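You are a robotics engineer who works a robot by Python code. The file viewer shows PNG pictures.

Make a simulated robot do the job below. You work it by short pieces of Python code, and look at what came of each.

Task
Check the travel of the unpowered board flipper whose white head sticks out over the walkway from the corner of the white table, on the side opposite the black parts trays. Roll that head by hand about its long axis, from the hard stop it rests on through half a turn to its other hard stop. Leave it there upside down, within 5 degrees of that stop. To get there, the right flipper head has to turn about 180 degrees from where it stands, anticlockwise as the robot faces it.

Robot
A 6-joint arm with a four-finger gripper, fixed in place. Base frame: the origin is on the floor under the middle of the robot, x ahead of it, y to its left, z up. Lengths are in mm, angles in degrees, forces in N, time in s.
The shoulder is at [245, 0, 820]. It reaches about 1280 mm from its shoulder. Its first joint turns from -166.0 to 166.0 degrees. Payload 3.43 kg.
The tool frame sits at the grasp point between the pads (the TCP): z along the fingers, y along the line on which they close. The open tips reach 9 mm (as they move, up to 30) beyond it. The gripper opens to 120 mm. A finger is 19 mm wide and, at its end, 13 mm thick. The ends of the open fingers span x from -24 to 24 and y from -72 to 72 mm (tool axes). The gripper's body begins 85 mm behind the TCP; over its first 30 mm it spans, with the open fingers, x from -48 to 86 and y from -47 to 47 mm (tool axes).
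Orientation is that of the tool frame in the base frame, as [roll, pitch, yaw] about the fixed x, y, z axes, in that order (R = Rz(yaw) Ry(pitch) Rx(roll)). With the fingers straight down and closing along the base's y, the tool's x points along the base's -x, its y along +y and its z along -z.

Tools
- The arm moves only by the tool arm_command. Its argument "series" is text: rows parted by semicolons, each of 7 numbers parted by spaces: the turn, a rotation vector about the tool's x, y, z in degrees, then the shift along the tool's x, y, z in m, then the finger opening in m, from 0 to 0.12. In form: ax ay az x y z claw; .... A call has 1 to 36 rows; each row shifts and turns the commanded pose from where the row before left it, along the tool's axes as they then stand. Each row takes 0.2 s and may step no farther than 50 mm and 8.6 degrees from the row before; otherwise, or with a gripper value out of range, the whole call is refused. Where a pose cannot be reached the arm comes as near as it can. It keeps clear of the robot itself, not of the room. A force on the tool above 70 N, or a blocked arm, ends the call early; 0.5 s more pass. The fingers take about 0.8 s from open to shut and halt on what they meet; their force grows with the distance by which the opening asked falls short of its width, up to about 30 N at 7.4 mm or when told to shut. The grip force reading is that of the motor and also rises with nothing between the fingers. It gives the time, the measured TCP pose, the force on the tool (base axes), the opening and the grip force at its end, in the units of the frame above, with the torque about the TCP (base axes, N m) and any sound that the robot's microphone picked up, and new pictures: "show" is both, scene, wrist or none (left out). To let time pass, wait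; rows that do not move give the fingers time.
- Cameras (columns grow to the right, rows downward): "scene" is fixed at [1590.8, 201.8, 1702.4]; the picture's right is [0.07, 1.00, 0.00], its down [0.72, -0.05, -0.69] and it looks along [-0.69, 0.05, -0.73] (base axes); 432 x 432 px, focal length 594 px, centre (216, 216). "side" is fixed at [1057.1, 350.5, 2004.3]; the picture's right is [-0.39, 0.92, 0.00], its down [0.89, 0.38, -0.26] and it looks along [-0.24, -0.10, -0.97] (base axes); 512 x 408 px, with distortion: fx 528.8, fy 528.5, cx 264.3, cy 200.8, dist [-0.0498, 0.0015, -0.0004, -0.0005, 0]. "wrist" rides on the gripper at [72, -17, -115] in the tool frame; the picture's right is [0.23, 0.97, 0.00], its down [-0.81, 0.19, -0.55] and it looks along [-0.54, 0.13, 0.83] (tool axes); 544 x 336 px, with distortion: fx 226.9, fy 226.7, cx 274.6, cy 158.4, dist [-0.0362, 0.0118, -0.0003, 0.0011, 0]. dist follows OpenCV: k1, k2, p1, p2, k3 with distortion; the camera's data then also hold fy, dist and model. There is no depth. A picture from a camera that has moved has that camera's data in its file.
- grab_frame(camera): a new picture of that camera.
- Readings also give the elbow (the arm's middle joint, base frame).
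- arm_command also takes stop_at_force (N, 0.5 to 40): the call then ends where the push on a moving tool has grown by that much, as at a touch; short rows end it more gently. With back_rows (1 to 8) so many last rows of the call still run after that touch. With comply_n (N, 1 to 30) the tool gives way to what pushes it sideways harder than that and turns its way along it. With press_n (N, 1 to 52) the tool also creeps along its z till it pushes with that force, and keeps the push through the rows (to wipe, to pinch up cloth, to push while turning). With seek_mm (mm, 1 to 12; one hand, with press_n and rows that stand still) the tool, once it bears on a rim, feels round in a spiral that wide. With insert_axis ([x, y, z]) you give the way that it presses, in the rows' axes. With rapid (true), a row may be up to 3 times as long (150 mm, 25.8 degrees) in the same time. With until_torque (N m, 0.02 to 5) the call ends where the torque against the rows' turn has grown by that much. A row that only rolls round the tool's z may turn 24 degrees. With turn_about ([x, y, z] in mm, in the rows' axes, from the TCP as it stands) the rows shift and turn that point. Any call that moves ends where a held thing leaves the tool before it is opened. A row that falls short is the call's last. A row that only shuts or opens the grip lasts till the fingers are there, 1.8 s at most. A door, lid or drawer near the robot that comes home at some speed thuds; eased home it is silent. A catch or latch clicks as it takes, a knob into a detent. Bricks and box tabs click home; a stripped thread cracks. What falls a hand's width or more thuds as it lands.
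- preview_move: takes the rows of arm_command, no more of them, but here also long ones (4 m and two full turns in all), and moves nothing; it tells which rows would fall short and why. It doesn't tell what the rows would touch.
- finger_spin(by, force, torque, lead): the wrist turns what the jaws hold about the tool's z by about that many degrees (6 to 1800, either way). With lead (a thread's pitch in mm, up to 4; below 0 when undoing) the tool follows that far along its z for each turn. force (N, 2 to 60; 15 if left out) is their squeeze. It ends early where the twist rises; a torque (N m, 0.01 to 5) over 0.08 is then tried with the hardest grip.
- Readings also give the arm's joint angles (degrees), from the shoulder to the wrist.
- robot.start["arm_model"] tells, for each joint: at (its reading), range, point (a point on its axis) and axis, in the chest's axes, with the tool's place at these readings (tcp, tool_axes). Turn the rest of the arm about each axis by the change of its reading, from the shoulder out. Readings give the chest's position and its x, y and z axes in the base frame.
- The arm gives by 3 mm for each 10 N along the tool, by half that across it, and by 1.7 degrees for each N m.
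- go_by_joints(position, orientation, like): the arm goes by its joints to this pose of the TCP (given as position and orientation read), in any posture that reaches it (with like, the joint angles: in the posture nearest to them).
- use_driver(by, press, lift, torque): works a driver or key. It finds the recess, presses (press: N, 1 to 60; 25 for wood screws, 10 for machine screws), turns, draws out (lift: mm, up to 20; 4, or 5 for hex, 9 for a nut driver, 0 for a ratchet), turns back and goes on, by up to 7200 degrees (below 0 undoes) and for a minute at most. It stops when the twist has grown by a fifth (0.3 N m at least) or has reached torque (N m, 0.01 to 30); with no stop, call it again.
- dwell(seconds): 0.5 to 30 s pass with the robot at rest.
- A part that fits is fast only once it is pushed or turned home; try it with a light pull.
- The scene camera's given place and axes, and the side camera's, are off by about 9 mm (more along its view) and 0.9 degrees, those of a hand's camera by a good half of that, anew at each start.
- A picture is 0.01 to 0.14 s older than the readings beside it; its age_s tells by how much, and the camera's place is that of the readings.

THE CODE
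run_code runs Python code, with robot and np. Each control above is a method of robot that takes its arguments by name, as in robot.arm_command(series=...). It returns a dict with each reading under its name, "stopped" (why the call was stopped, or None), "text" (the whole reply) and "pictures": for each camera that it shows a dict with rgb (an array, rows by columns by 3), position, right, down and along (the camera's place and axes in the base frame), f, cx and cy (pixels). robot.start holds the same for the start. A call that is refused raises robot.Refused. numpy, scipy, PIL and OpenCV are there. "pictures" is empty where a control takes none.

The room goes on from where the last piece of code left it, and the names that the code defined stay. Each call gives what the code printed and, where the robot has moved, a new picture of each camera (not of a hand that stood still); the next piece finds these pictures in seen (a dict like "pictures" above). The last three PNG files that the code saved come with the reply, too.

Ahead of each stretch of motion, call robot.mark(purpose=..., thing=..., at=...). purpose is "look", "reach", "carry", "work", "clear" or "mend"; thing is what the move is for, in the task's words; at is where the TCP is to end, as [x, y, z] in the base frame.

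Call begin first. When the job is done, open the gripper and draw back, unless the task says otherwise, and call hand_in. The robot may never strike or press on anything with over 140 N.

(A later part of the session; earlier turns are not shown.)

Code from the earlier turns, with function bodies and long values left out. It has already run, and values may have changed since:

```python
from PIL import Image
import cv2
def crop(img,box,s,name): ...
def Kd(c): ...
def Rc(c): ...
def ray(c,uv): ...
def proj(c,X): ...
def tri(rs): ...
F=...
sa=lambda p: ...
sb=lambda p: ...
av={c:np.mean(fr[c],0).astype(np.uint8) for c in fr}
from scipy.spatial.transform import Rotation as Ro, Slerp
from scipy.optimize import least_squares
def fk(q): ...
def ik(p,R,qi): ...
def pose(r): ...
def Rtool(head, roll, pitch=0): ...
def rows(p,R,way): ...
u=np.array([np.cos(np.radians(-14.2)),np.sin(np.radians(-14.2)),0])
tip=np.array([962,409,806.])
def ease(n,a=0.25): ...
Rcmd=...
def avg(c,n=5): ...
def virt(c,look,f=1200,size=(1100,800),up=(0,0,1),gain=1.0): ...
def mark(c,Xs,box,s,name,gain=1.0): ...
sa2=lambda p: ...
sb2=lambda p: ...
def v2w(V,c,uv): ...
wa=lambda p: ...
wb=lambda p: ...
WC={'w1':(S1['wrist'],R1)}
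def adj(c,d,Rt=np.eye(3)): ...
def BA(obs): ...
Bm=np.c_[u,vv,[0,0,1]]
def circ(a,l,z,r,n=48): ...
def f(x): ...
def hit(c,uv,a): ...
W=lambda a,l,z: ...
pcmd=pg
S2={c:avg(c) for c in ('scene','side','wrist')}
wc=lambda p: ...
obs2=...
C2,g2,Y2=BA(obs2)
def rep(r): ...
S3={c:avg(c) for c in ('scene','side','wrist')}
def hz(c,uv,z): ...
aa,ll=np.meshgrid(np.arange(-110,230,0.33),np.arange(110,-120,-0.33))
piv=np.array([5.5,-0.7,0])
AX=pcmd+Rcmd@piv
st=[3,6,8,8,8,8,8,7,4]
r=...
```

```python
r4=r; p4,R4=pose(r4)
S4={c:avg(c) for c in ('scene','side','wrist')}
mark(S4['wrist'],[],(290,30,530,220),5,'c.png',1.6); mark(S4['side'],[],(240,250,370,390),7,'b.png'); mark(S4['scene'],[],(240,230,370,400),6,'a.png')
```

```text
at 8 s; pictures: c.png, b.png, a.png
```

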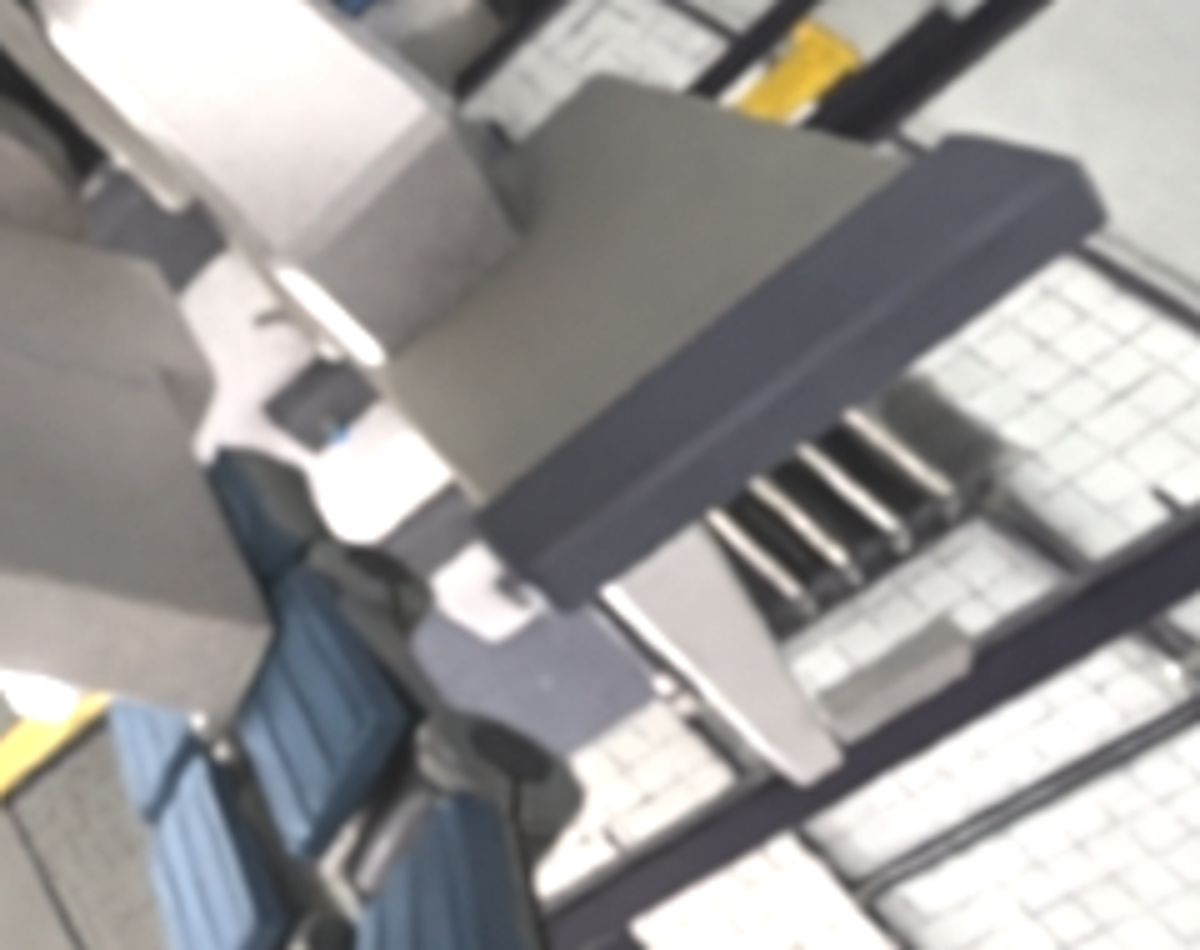

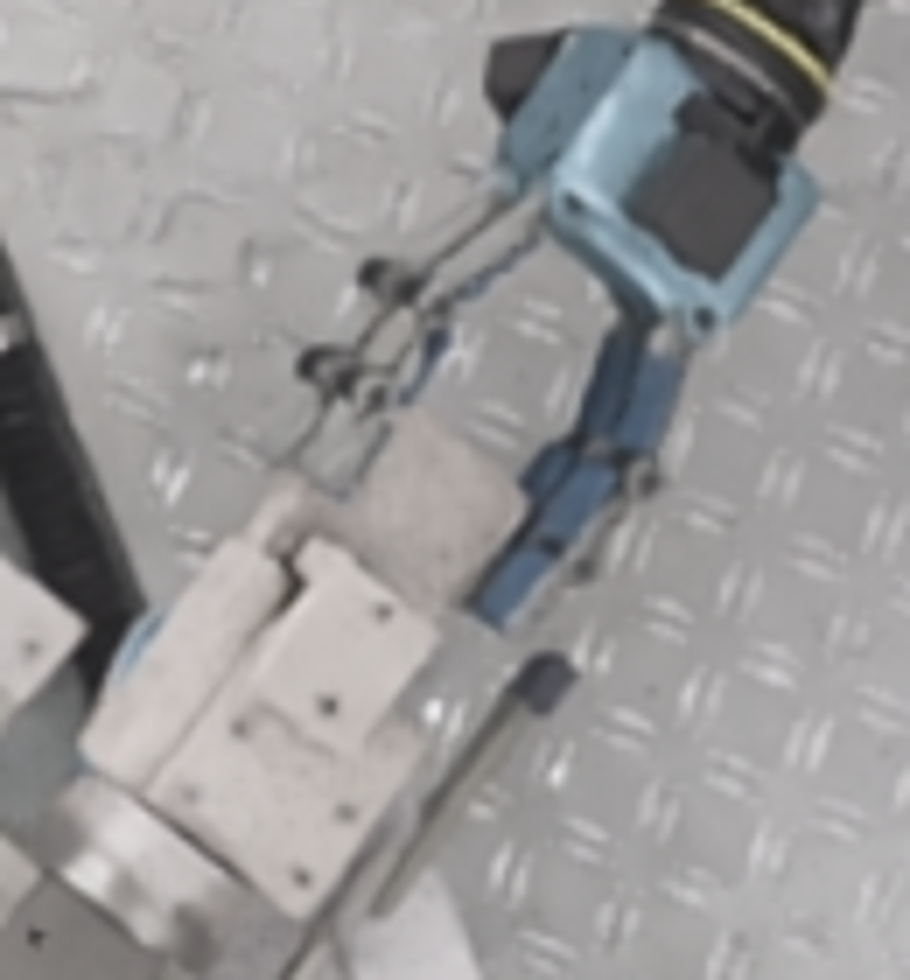

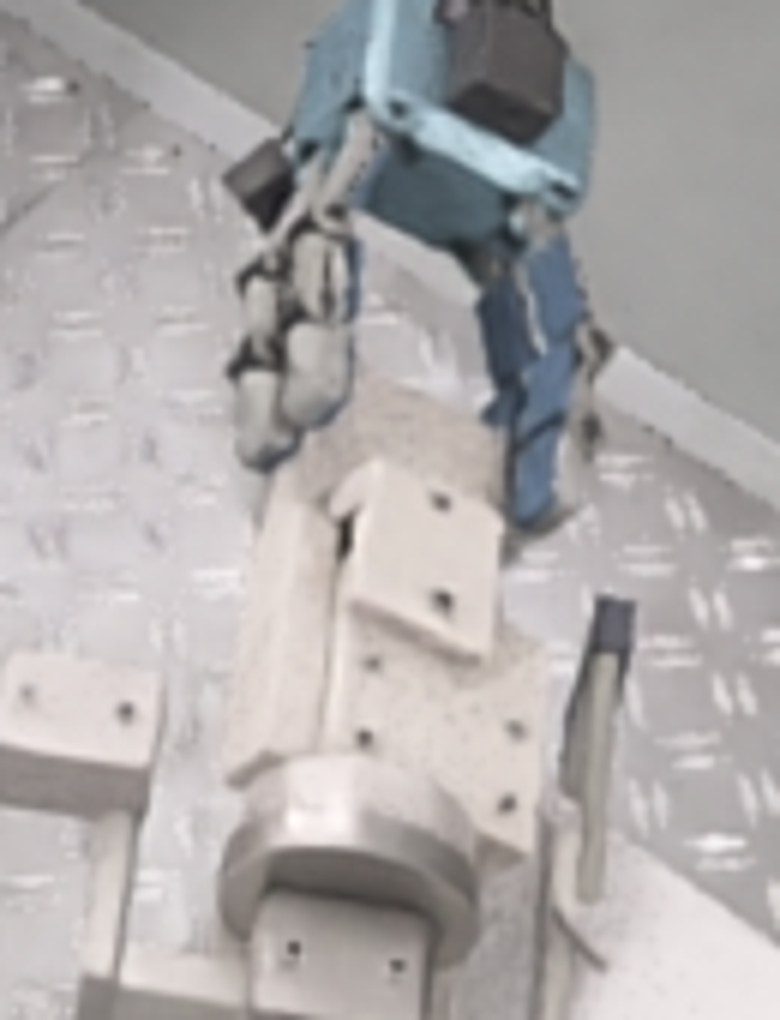

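```python
WC['w4']=(S4['wrist'],R4)
C2,g2,Y2=BA(obs2)
L=lambda X: Bm.T@(np.array(X)-tip)+[0,0,806]
w4=lambda p:(290+p[0]/5-.5,30+p[1]/5-.5); s4=lambda p:(240+p[0]/7-.5,250+p[1]/7-.5); c4=lambda p:(240+p[0]/6-.5,230+p[1]/6-.5)
for n,rs_ in {'post front inner':[('w4',w4((525,578))),('side',s4((543,648))),('scene',c4((598,597)))],
 'post front outer':[('w4',w4((565,612))),('side',s4((577,672))),('scene',c4((636,602)))],
 'post rear inner':[('w4',w4((474,520))),('side',s4((515,688))),('scene',c4((588,648)))],
 'table corner top':[('w4',w4((275,262))),('w2',wc((668,160))),('w1',(185+748/6-.5,232/6-.5))],
 'table/post top':[('w4',w4((384,362))),('w2',wc((768,183))),('w1',(185+903/6-.5,268/6-.5))],
 'table corner bot':[('w4',w4((440,105))),('w2',wc((712,15))),('w1',(185+815/6-.5,45/6-.5))]}.items():
    Z,e=tri([ray(C2[c],uv) for c,uv in rs_]); print(n,L(Z),e)
for uv in [(0,725),(120,678),(240,628),(720,630),(760,730),(808,855)]:
    print('table edge',hz(C2['side'],sb(uv),750)[:2])
for uv in [(150,935),(280,795),(735,560),(955,715)]:
    print('table edge scene',hz(C2['scene'],sa(uv),750)[:2])
for t in [(24,34,28),(24,47,28),(26,54,0),(26,56,-35),(-24,47,28)]: print(t,L(p4+R4@np.array(t)))
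# head's screws now
N={'top1':((440,502),(383,611)),'top2':((441,601),(327,705)),'b1':((372,663),(238,727)),'b2':((364,738),(188,795)),'b3':((516,728),(346,811)),'b4':((505,803),(301,877))}
A=np.array([L(tri([ray(C2['scene'],sa(F[k][0])),ray(C2['side'],sb(F[k][1]))])[0]) for k in N]); Bn=np.array([L(tri([ray(C2['scene'],c4(a)),ray(C2['side'],s4(b))])[0]) for a,b in N.values()])
print(np.c_[A,Bn])
def fitax(A,Bn):
    def f(x):
        c=np.array([0,x[0],x[1]]); return (Ro.from_euler('x',x[2],degrees=True).apply(A-c)+c-Bn).ravel()
    so=least_squares(f,[-2,800,-30]); return so.x,np.abs(so.fun).max()
print(fitax(A,Bn))
```

```text
cost 31.870725963316893 68 [ -0.4   3.5  -1.6  -0.2  -0.4   0.5  -0.5  -0.1   6.4   0.1   0.1  -0.5
   4.   -4.1   0.4  -0.7   0.   -0.3 -16.5  31.3 -92.6  23.9  50.9]
post front inner [ 29.2  65.2 752.9] [1.3, 1.9, 1.9]
post front outer [ 29.4  77.1 752.9] [0.8, 1.4, 1.3]
post rear inner [ 46.   64.3 752.3] [1.9, 1.9, 2.9]
table corner top [ 88.   30.3 748.4] [0.8, 1.9, 1.2]
table/post top [ 99.9  65.1 747.8] [0.3, 0.5, 0.2]
table corner bot [ 91.3  31.8 714.9] [0.1, 0.4, 0.4]
table edge [271.2 -90.3]
table edge [236.2 -68.3]
table edge [200.4 -46.7]
table edge [107.   78.7]
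table edge [124.5 107.5]
table edge [146.4 142.4]
table edge scene [252.3 -76.4]
table edge scene [205.8 -46.8]
table edge scene [108.5  75.3]
table edge scene [146.1 139.1]
(24, 34, 28) [ 36.1  22.  768.4]
(24, 47, 28) [ 36.2  33.6 762.6]
(26, 54, 0) [  8.3  39.  757.4]
(26, 56, -35) [-26.7  40.8 756.1]
(-24, 47, 28) [ 35.8  55.1 805.5]
[[ 54.3  -2.5 828.1  53.6  11.3 822.9]
 [ 87.1   1.1 827.8  86.9  14.2 822.6]
 [108.6 -13.5 816.4 108.8  -3.5 819.3]
 [133.5 -13.3 817.2 134.4  -3.7 821.4]
 [109.   35.3 814.9 109.   39.7 797.9]
 [133.7  34.9 816.4 133.5  39.2 797.8]]
(array([ -2.5, 796.8, -25.9]), np.float64(2.0112504468709176))
at 8 s; pictures: none, as the robot has not moved
```

```python
AXl,AXz=-1.2,798.
def roll(st,pc,Rc_,**kw):
    a=L(pc)[0]; piv=Rc_.T@(W(a,AXl,AXz)-pc); d=Rc_.T@u
    s='; '.join('%.4f %.4f %.4f 0 0 0 0.05'%tuple(-k*d) for k in st)
    r=robot.arm_command(series=s,turn_about=piv.tolist(),**kw); print('piv',piv); rep(r); return r
robot.mark(purpose='work',thing='flipper head',at=W(7.5,-1.4,790.6).tolist())
r=roll([0.5,0.5]+[1]*8,p4,R4,until_torque=0.6,stop_at_force=15); print(r['text'])
```

```text
piv [ 7.7 -0.2 -0.1]
pos [  8.    2.9 804.5] roll,tilts [-35.4  -0.3  -0.5] F(a,l,z) [-0.5  0.7  1.5] Ftool [-1.6 -0.3 -0.5] T(a,l,z) [-0.01, -0.8, -0.95] w 68.1 30.2 None
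t: 10.8
position: [970.5, 409.8, 804.5]
orientation: [-89.5, 54.6, -103.3]
wrist_force: [-0.3, 0.8, 1.5]
wrist_torque: [-0.2, -0.77, -0.95]
gripper_width: 68.1
gripper_force: 30.2
joint angles: [-44.4, 42.7, 0.0, 148.5, -91.2, 58.1, 55.4]
elbow: [485.0, 233.8, 1184.4]
joints allow a turn about the tool's z of: [110.0, -220.0]
chest position: [256.4, 0.6, 820.9]
chest axes: [[0.9999, 0.0, -0.0134], [0.0, 1.0, -0.0001], [0.0134, 0.0001, 0.9999]]
stops so far: 1, the hardest at 97 N
at 11 s; pictures: scene, wrist, side
```

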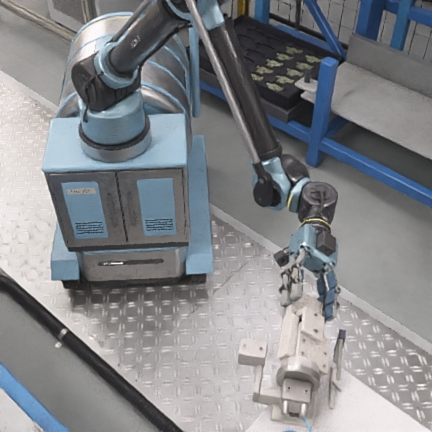

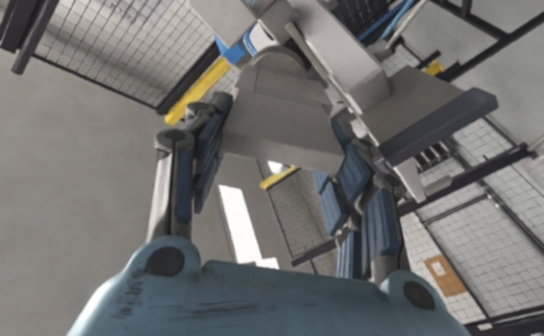

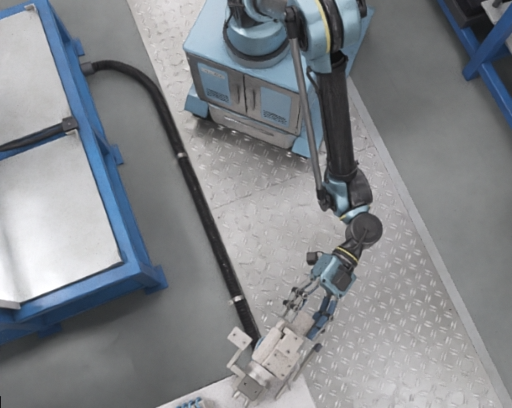

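```python
def adv(pc,Rc_,ang):
    c=W(L(pc)[0],AXl,AXz); Q=Ro.from_rotvec(-ang*u,degrees=True).as_matrix(); return c+Q@(pc-c),Q@Rc_
pcmd,Rcmd=adv(p4,R4,9)
def roll(st,claw,**kw):
    global pcmd,Rcmd
    piv=Rcmd.T@(W(L(pcmd)[0],AXl,AXz)-pcmd); d=Rcmd.T@u
    s='; '.join('%.4f %.4f %.4f 0 0 0 '%tuple(-k*d)+'%.4f'%claw for k in st)
    r=robot.arm_command(series=s,turn_about=piv.tolist(),**kw); print('piv',piv); rep(r)
    pcmd,Rcmd=pose(r) if r['stopped'] else adv(pcmd,Rcmd,sum(st)); print('cmd',L(pcmd)); return r
r=roll([0.5,1,2]+[3]*17+[1.5],0.0645,until_torque=0.6,stop_at_force=15); print(r['text'])
```

```text
piv [ 7.7 -0.2 -0.1]
pos [  7.8   5.3 800.4] roll,tilts [-91.5  -0.1  -1. ] F(a,l,z) [ 1.3 -4.7  8.9] Ftool [ 5.  -8.8  1.2] T(a,l,z) [0.02, -0.29, -0.09] w 68.1 14.9 None
cmd [  7.8   6.5 797.6]
t: 15.3
position: [970.9, 412.2, 800.4]
orientation: [-89.9, -1.5, -103.2]
wrist_force: [0.1, -4.9, 8.9]
wrist_torque: [-0.05, -0.29, -0.09]
gripper_width: 68.1
gripper_force: 14.9
joint angles: [-44.4, 43.2, 0.0, 148.9, -91.0, 57.7, -0.8]
elbow: [490.4, 239.0, 1183.3]
joints allow a turn about the tool's z of: [170.0, -170.0]
chest position: [256.2, 0.4, 821.0]
chest axes: [[0.9999, 0.0, -0.013], [0.0, 1.0, 0.0002], [0.013, -0.0002, 0.9999]]
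stops so far: 1, the hardest at 97 N
at 15 s; pictures: scene, wrist, side
```

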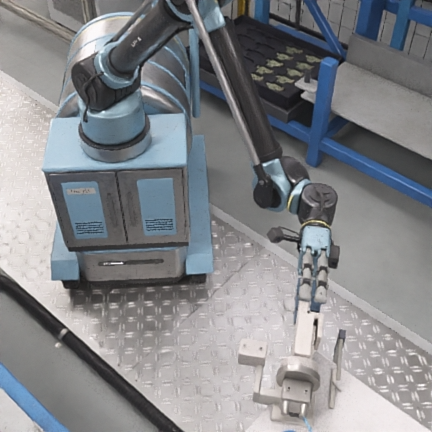

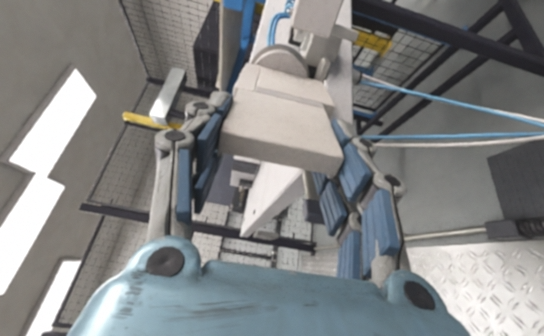

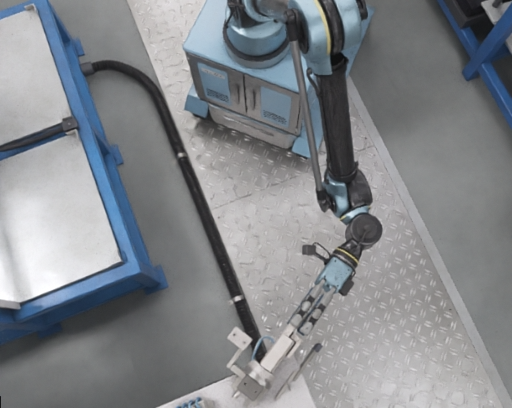

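```python
AXl,AXz=-0.6,799.6
def nom(th):
    c=W(7.8,AXl,AXz); return c+Ro.from_rotvec(-th*u,degrees=True).apply(Bm@np.array([0,-0.7,5.6])),Rtool(-14.2,-th)
th0=91.6; pn,Rn=nom(th0); dp=pcmd-pn; dr=Ro.from_matrix(Rn.T@Rcmd).as_rotvec(); print(Bm.T@dp,np.degrees(dr))
st=[1,2]+[3]*25+[2,1.4]; way=[]
for i,th in enumerate(th0+np.cumsum(st)):
    pn,Rn=nom(th); way.append((pn+dp*max(0,1-(i+1)/6),Rn@Ro.from_rotvec(dr*max(0,1-(i+1)/20)).as_matrix(),0.0645))
robot.mark(purpose='work',thing='flipper head',at=nom(180)[0].tolist())
r=robot.arm_command(series=rows(pcmd,Rcmd,way),until_torque=0.6,stop_at_force=22); print(r['text']); rep(r)
pcmd,Rcmd=pose(r) if r['stopped'] else way[-1][:2]; print(th,L(pcmd))
```

```text
[-0.   1.5 -2.5] [ 0.3 -0.5  0. ]
t: 21.4
position: [968.6, 406.2, 794.9]
orientation: [-95.4, -82.4, -98.5]
wrist_force: [-1.5, -1.9, 0.0]
wrist_torque: [0.11, 0.11, -0.63]
gripper_width: 68.1
gripper_force: 15.2
joint angles: [-44.3, 43.2, 0.0, 149.2, -90.0, 58.2, -82.2]
elbow: [490.4, 239.0, 1183.3]
joints allow a turn about the tool's z of: [250.0, -90.0]
chest position: [256.5, 0.6, 820.9]
chest axes: [[0.9999, 0.0, -0.0135], [0.0, 1.0, -0.0001], [0.0135, 0.0001, 0.9999]]
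stops so far: 1, the hardest at 97 N
pos [  7.1  -1.1 794.9] roll,tilts [-172.4    0.7   -0.3] F(a,l,z) [-1.  -2.2  0. ] Ftool [ 0.3  2.2 -1. ] T(a,l,z) [0.08, 0.13, -0.63] w 68.1 15.2 None
173.0 [  7.8   0.8 794.1]
at 21 s; pictures: scene, wrist, side
```

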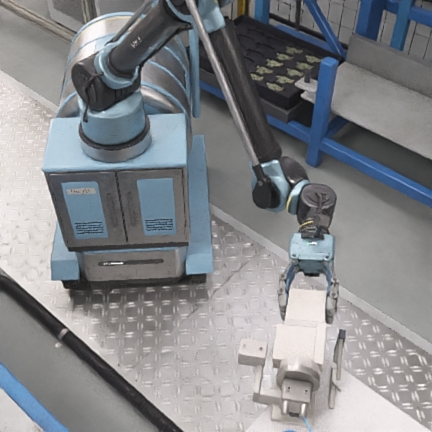

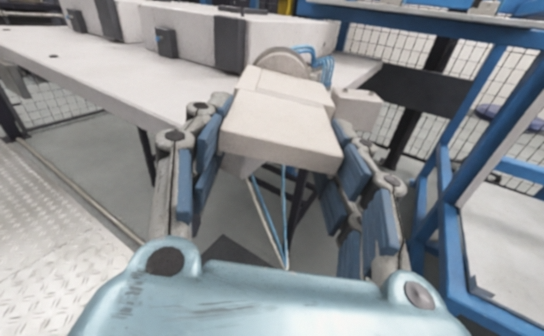

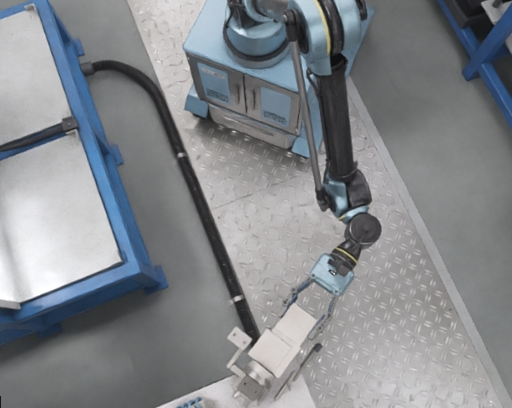

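```python
way=[nom(t)+(0.0645,) for t in 173+0.8*np.arange(1,17)]
r=robot.arm_command(series=rows(pcmd,Rcmd,way),until_torque=0.3,stop_at_force=20); print(r['text']); rep(r)
pcmd,Rcmd=pose(r) if r['stopped'] else way[-1][:2]; r5=r
S5={c:avg(c,3) for c in ('scene','side','wrist')}
mark(S5['wrist'],[],(110,0,450,280),3,'c.png',1.0)
```

```text
t: 24.2
position: [968.4, 407.1, 794.9]
orientation: [151.9, -89.6, 14.1]
wrist_force: [1.2, 1.0, -0.2]
wrist_torque: [0.02, 0.02, 0.04]
gripper_width: 68.1
gripper_force: 15.3
joint angles: [-44.2, 43.3, 0.0, 149.5, -90.6, 58.2, -89.7]
elbow: [490.3, 238.6, 1181.2]
joints allow a turn about the tool's z of: [260.0, -80.0]
chest position: [256.4, 0.6, 820.9]
chest axes: [[0.9999, 0.0, -0.0134], [0.0, 1.0, -0.0001], [0.0134, 0.0001, 0.9999]]
stops so far: 1, the hardest at 97 N
stopped in row 12: the torque grew by the amount asked; the commanded pose is now the measured one
pos [  6.7  -0.3 794.9] roll,tilts [179.8   0.4  -0.2] F(a,l,z) [ 0.9  1.3 -0.2] Ftool [-0.2 -1.3  0.9] T(a,l,z) [0.01, 0.02, 0.04] w 68.1 15.3 stopped in row 12: the torque grew by the amount asked; the commanded pose is now the measured one
at 24 s; pictures: scene, wrist, side, c.png
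```

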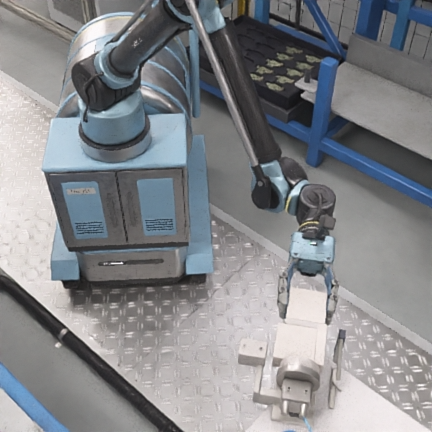

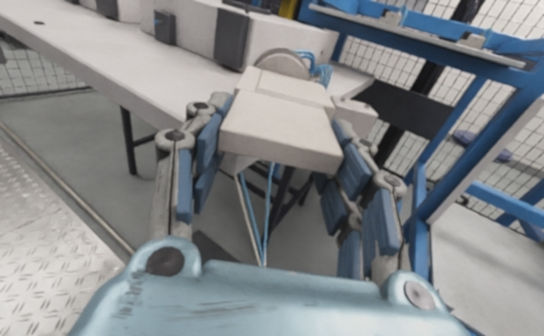

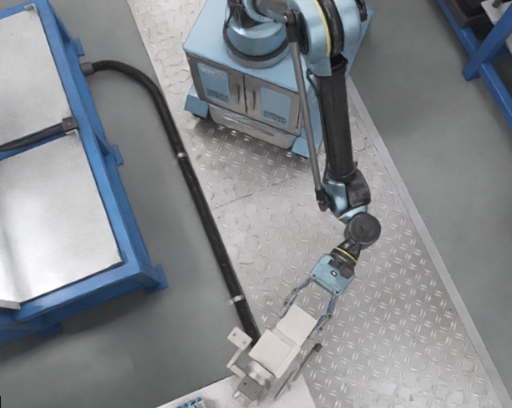

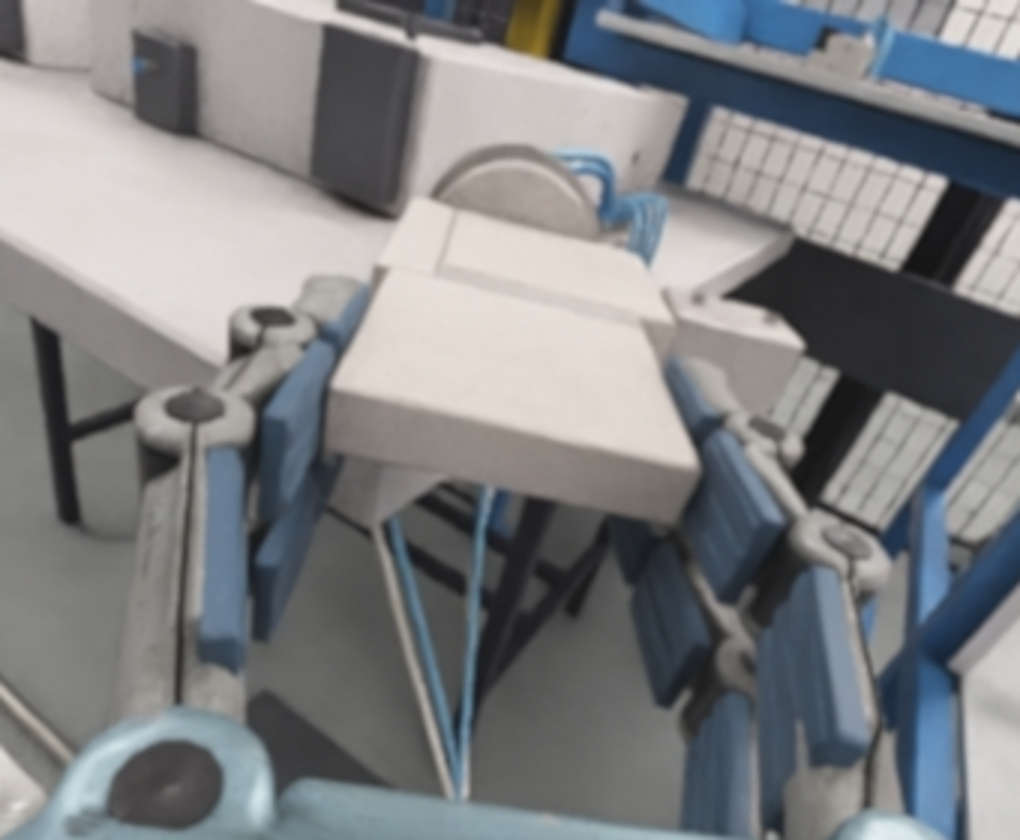

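```python
r=roll([0.5,0.5,0.5,0.3,0,0,0],0.0645); print(r['text'])
S6={c:avg(c,3) for c in ('wrist',)}
mark(S6['wrist'],[],(110,0,450,280),3,'c.png',1.0)
```

```text
piv [ 4.7  0.3 -0. ]
pos [  6.6  -0.3 794.8] roll,tilts [179.3   0.4  -0.4] F(a,l,z) [-0.4 -0.8 -0.4] Ftool [-0.4  0.8 -0.4] T(a,l,z) [0.6, 0.05, 0.32] w 68.1 15.1 None
cmd [  6.7  -0.4 794.9]
t: 25.7
position: [968.3, 407.1, 794.8]
orientation: [118.7, -89.2, 47.5]
wrist_force: [-0.6, -0.7, -0.4]
mean force: [0.3, -0.41, -0.07]
wrist_torque: [0.59, -0.1, 0.32]
gripper_width: 68.1
gripper_force: 15.1
joint angles: [-44.3, 43.3, 0.0, 149.4, -90.4, 58.3, -90.4]
elbow: [490.3, 238.6, 1181.2]
joints allow a turn about the tool's z of: [260.0, -80.0]
chest position: [256.4, 0.5, 820.9]
chest axes: [[0.9999, 0.0, -0.0134], [0.0, 1.0, 0.0], [0.0134, 0.0, 0.9999]]
stops so far: 1, the hardest at 97 N
at 26 s; pictures: scene, wrist, side, c.png
```

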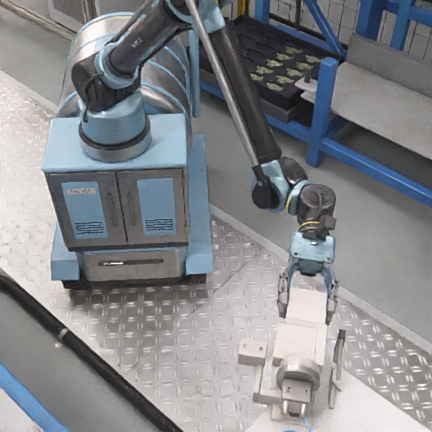

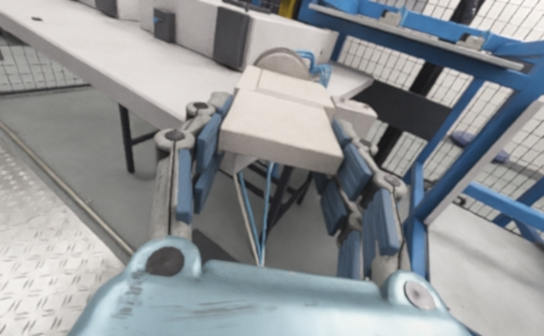

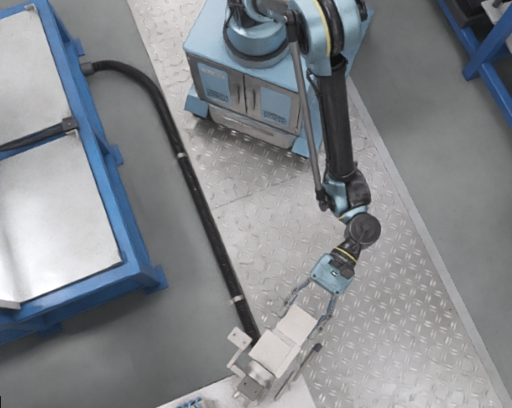

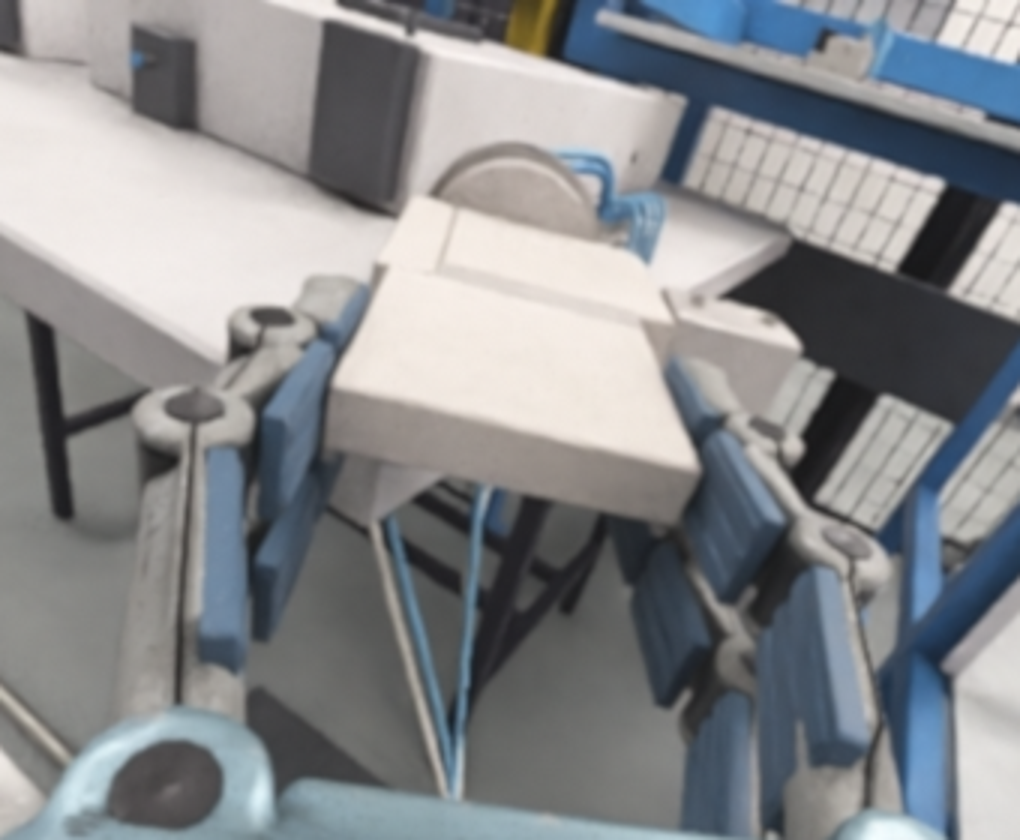

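```python
pe=pcmd-140*u
robot.mark(purpose='clear',thing='flipper head',at=pe.tolist())
way=[(pcmd,Rcmd,0.09)]+[(pcmd+(pe-pcmd)*s,Rcmd,0.09+0.03*s) for s in ease(8,0.4)]
r=robot.arm_command(series=rows(pcmd,Rcmd,way)); print(r['text']); rep(r); pcmd=pe
S7={c:avg(c,3) for c in ('scene','side','wrist')}
p7,R7=pose(r); WC['w7']=(S7['wrist'],R7); C2,g2,Y2=BA(obs2)
V7=virt(C2['w7'],W(0,0,808),f=1200); Image.fromarray(V7['rgb']).save('c.png')
crop(S7['scene']['rgb'],(220,275,380,432),6,'a.png'); crop(S7['side']['rgb'],(200,285,350,408),7,'b.png')
```

```text
t: 28.1
position: [833.1, 440.5, 795.0]
orientation: [101.1, -88.2, 64.7]
wrist_force: [-0.6, -0.1, 0.0]
wrist_torque: [0.01, -0.01, 0.03]
gripper_width: 118.3
gripper_force: 0.1
joint angles: [-55.6, 40.0, 0.0, 155.2, -90.4, 69.8, -91.4]
elbow: [426.8, 264.1, 1200.9]
joints allow a turn about the tool's z of: [260.0, -80.0]
chest position: [256.4, 0.6, 820.9]
chest axes: [[0.9999, 0.0, -0.0133], [0.0, 1.0, -0.0001], [0.0133, 0.0001, 0.9999]]
stops so far: 1, the hardest at 97 N
pos [-132.7   -1.1  795. ] roll,tilts [178.2   0.3   0. ] F(a,l,z) [-0.6 -0.2  0. ] Ftool [-0.   0.2 -0.6] T(a,l,z) [0.01, -0.01, 0.03] w 118.3 0.1 None
cost 31.870725963316893 68 [ -0.4   3.5  -1.6  -0.2  -0.4   0.5  -0.5  -0.1   6.4   0.1   0.1  -0.5
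   4.   -4.1   0.4  -0.7   0.   -0.3 -16.5  31.3 -92.6  23.9  50.9]
at 28 s; pictures: scene, wrist, side, c.png, a.png, b.png
```

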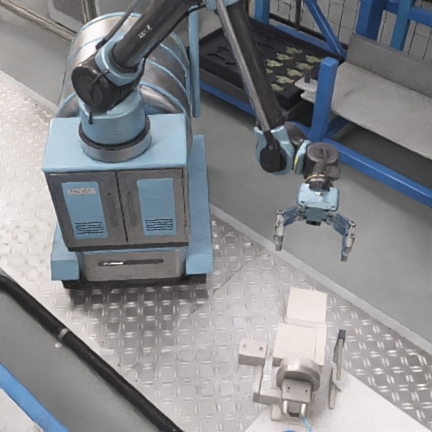

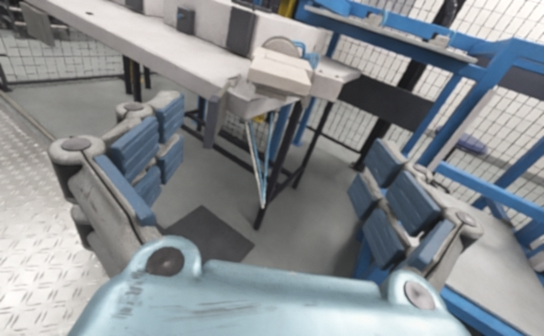

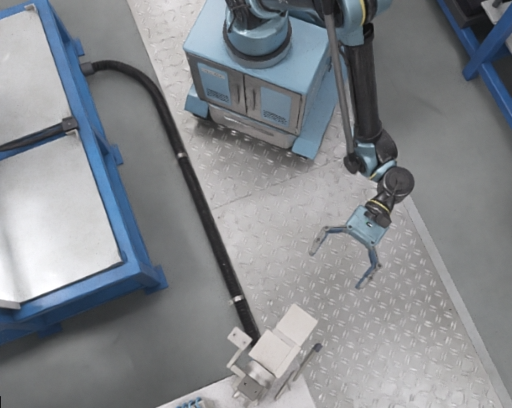

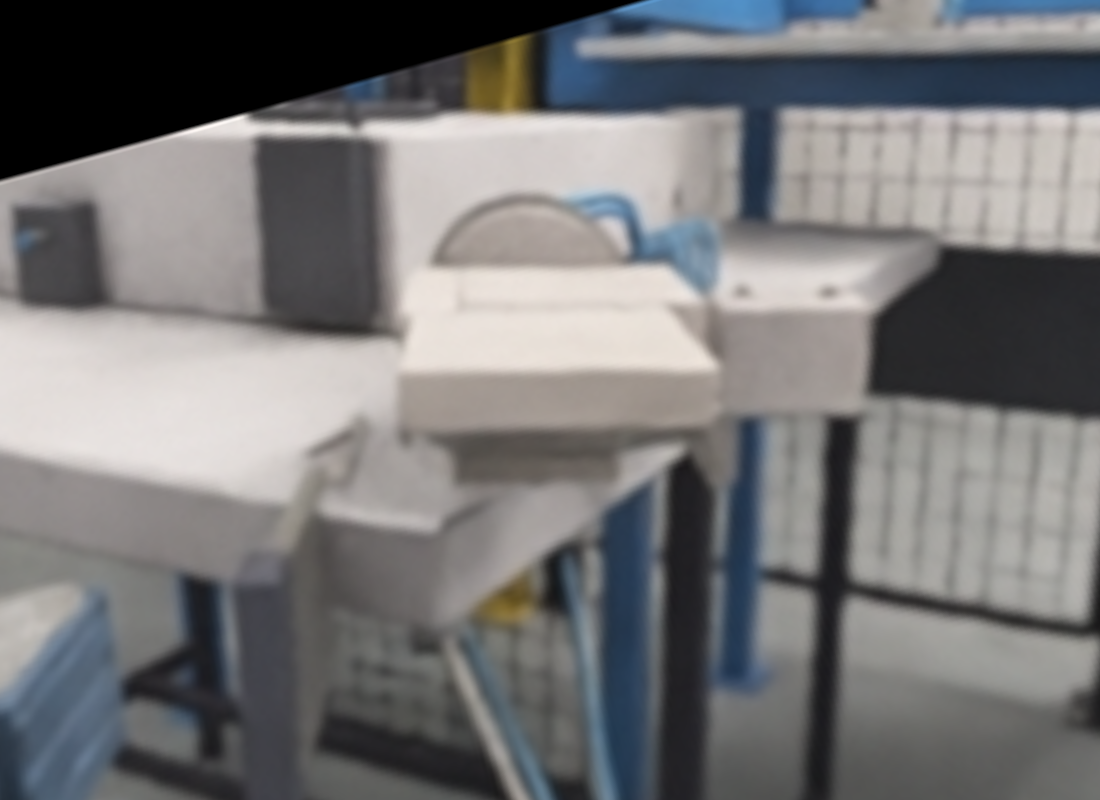

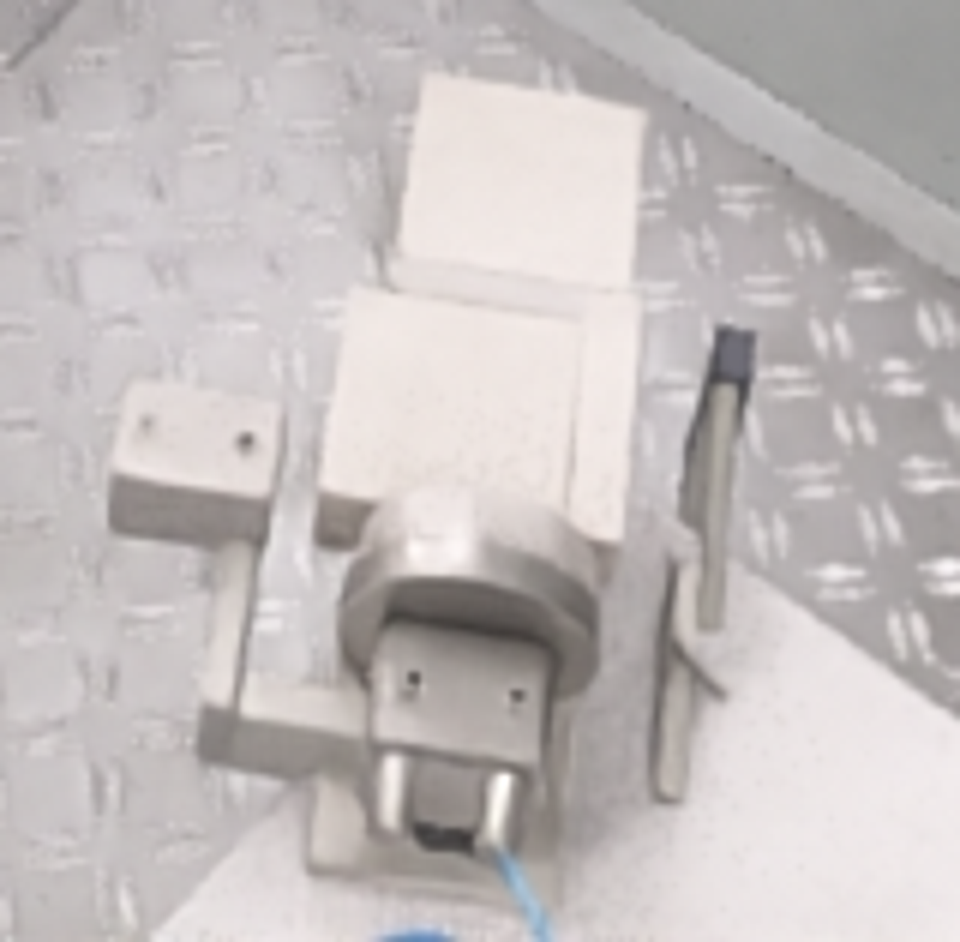

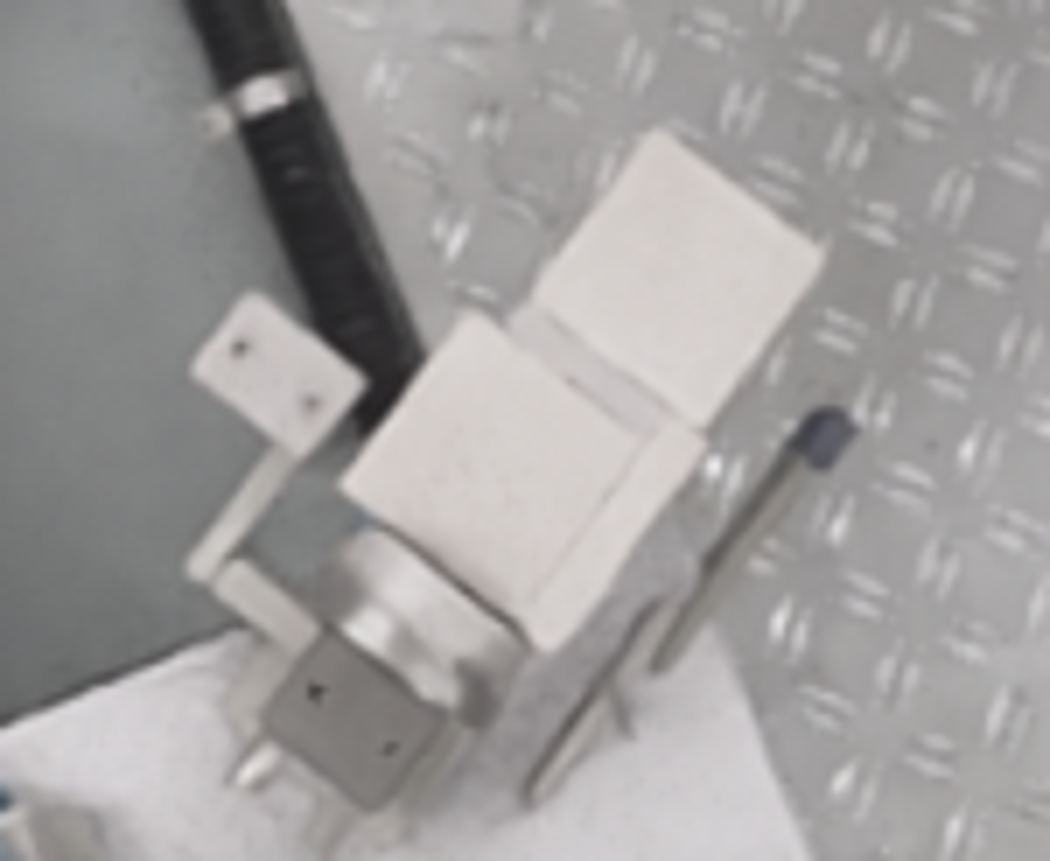

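```python
robot.dwell(seconds=2)
c=dict(C2['w7']); c['rgb']=avg('wrist',3)['rgb']; V8=virt(c,W(0,0,808),f=1200)
Image.fromarray(np.vstack([V7['rgb'][170:520,300:900],V8['rgb'][170:520,300:900]])).save('c.png')
```

```text
at 30 s; pictures: scene, wrist, side, c.png
```

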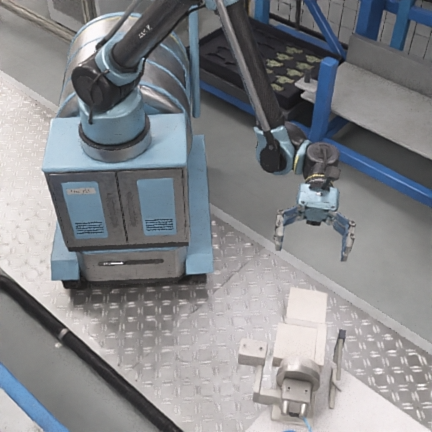

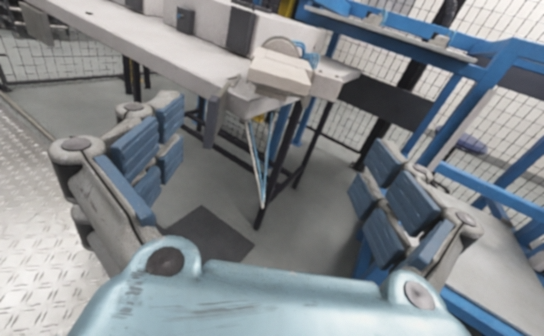

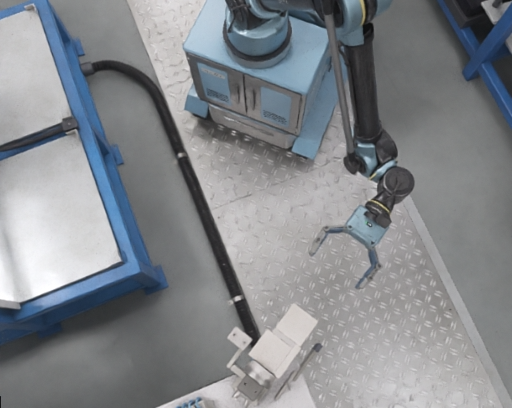

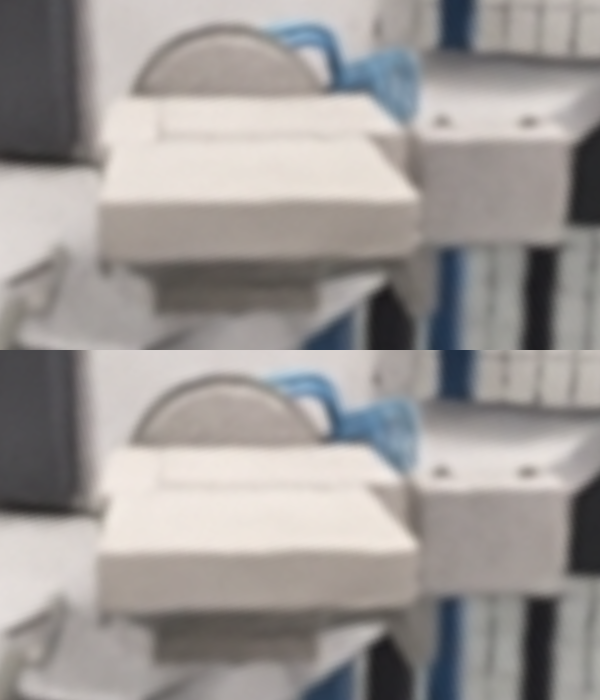

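Request:
hand_in()

```text
Handed in.
```

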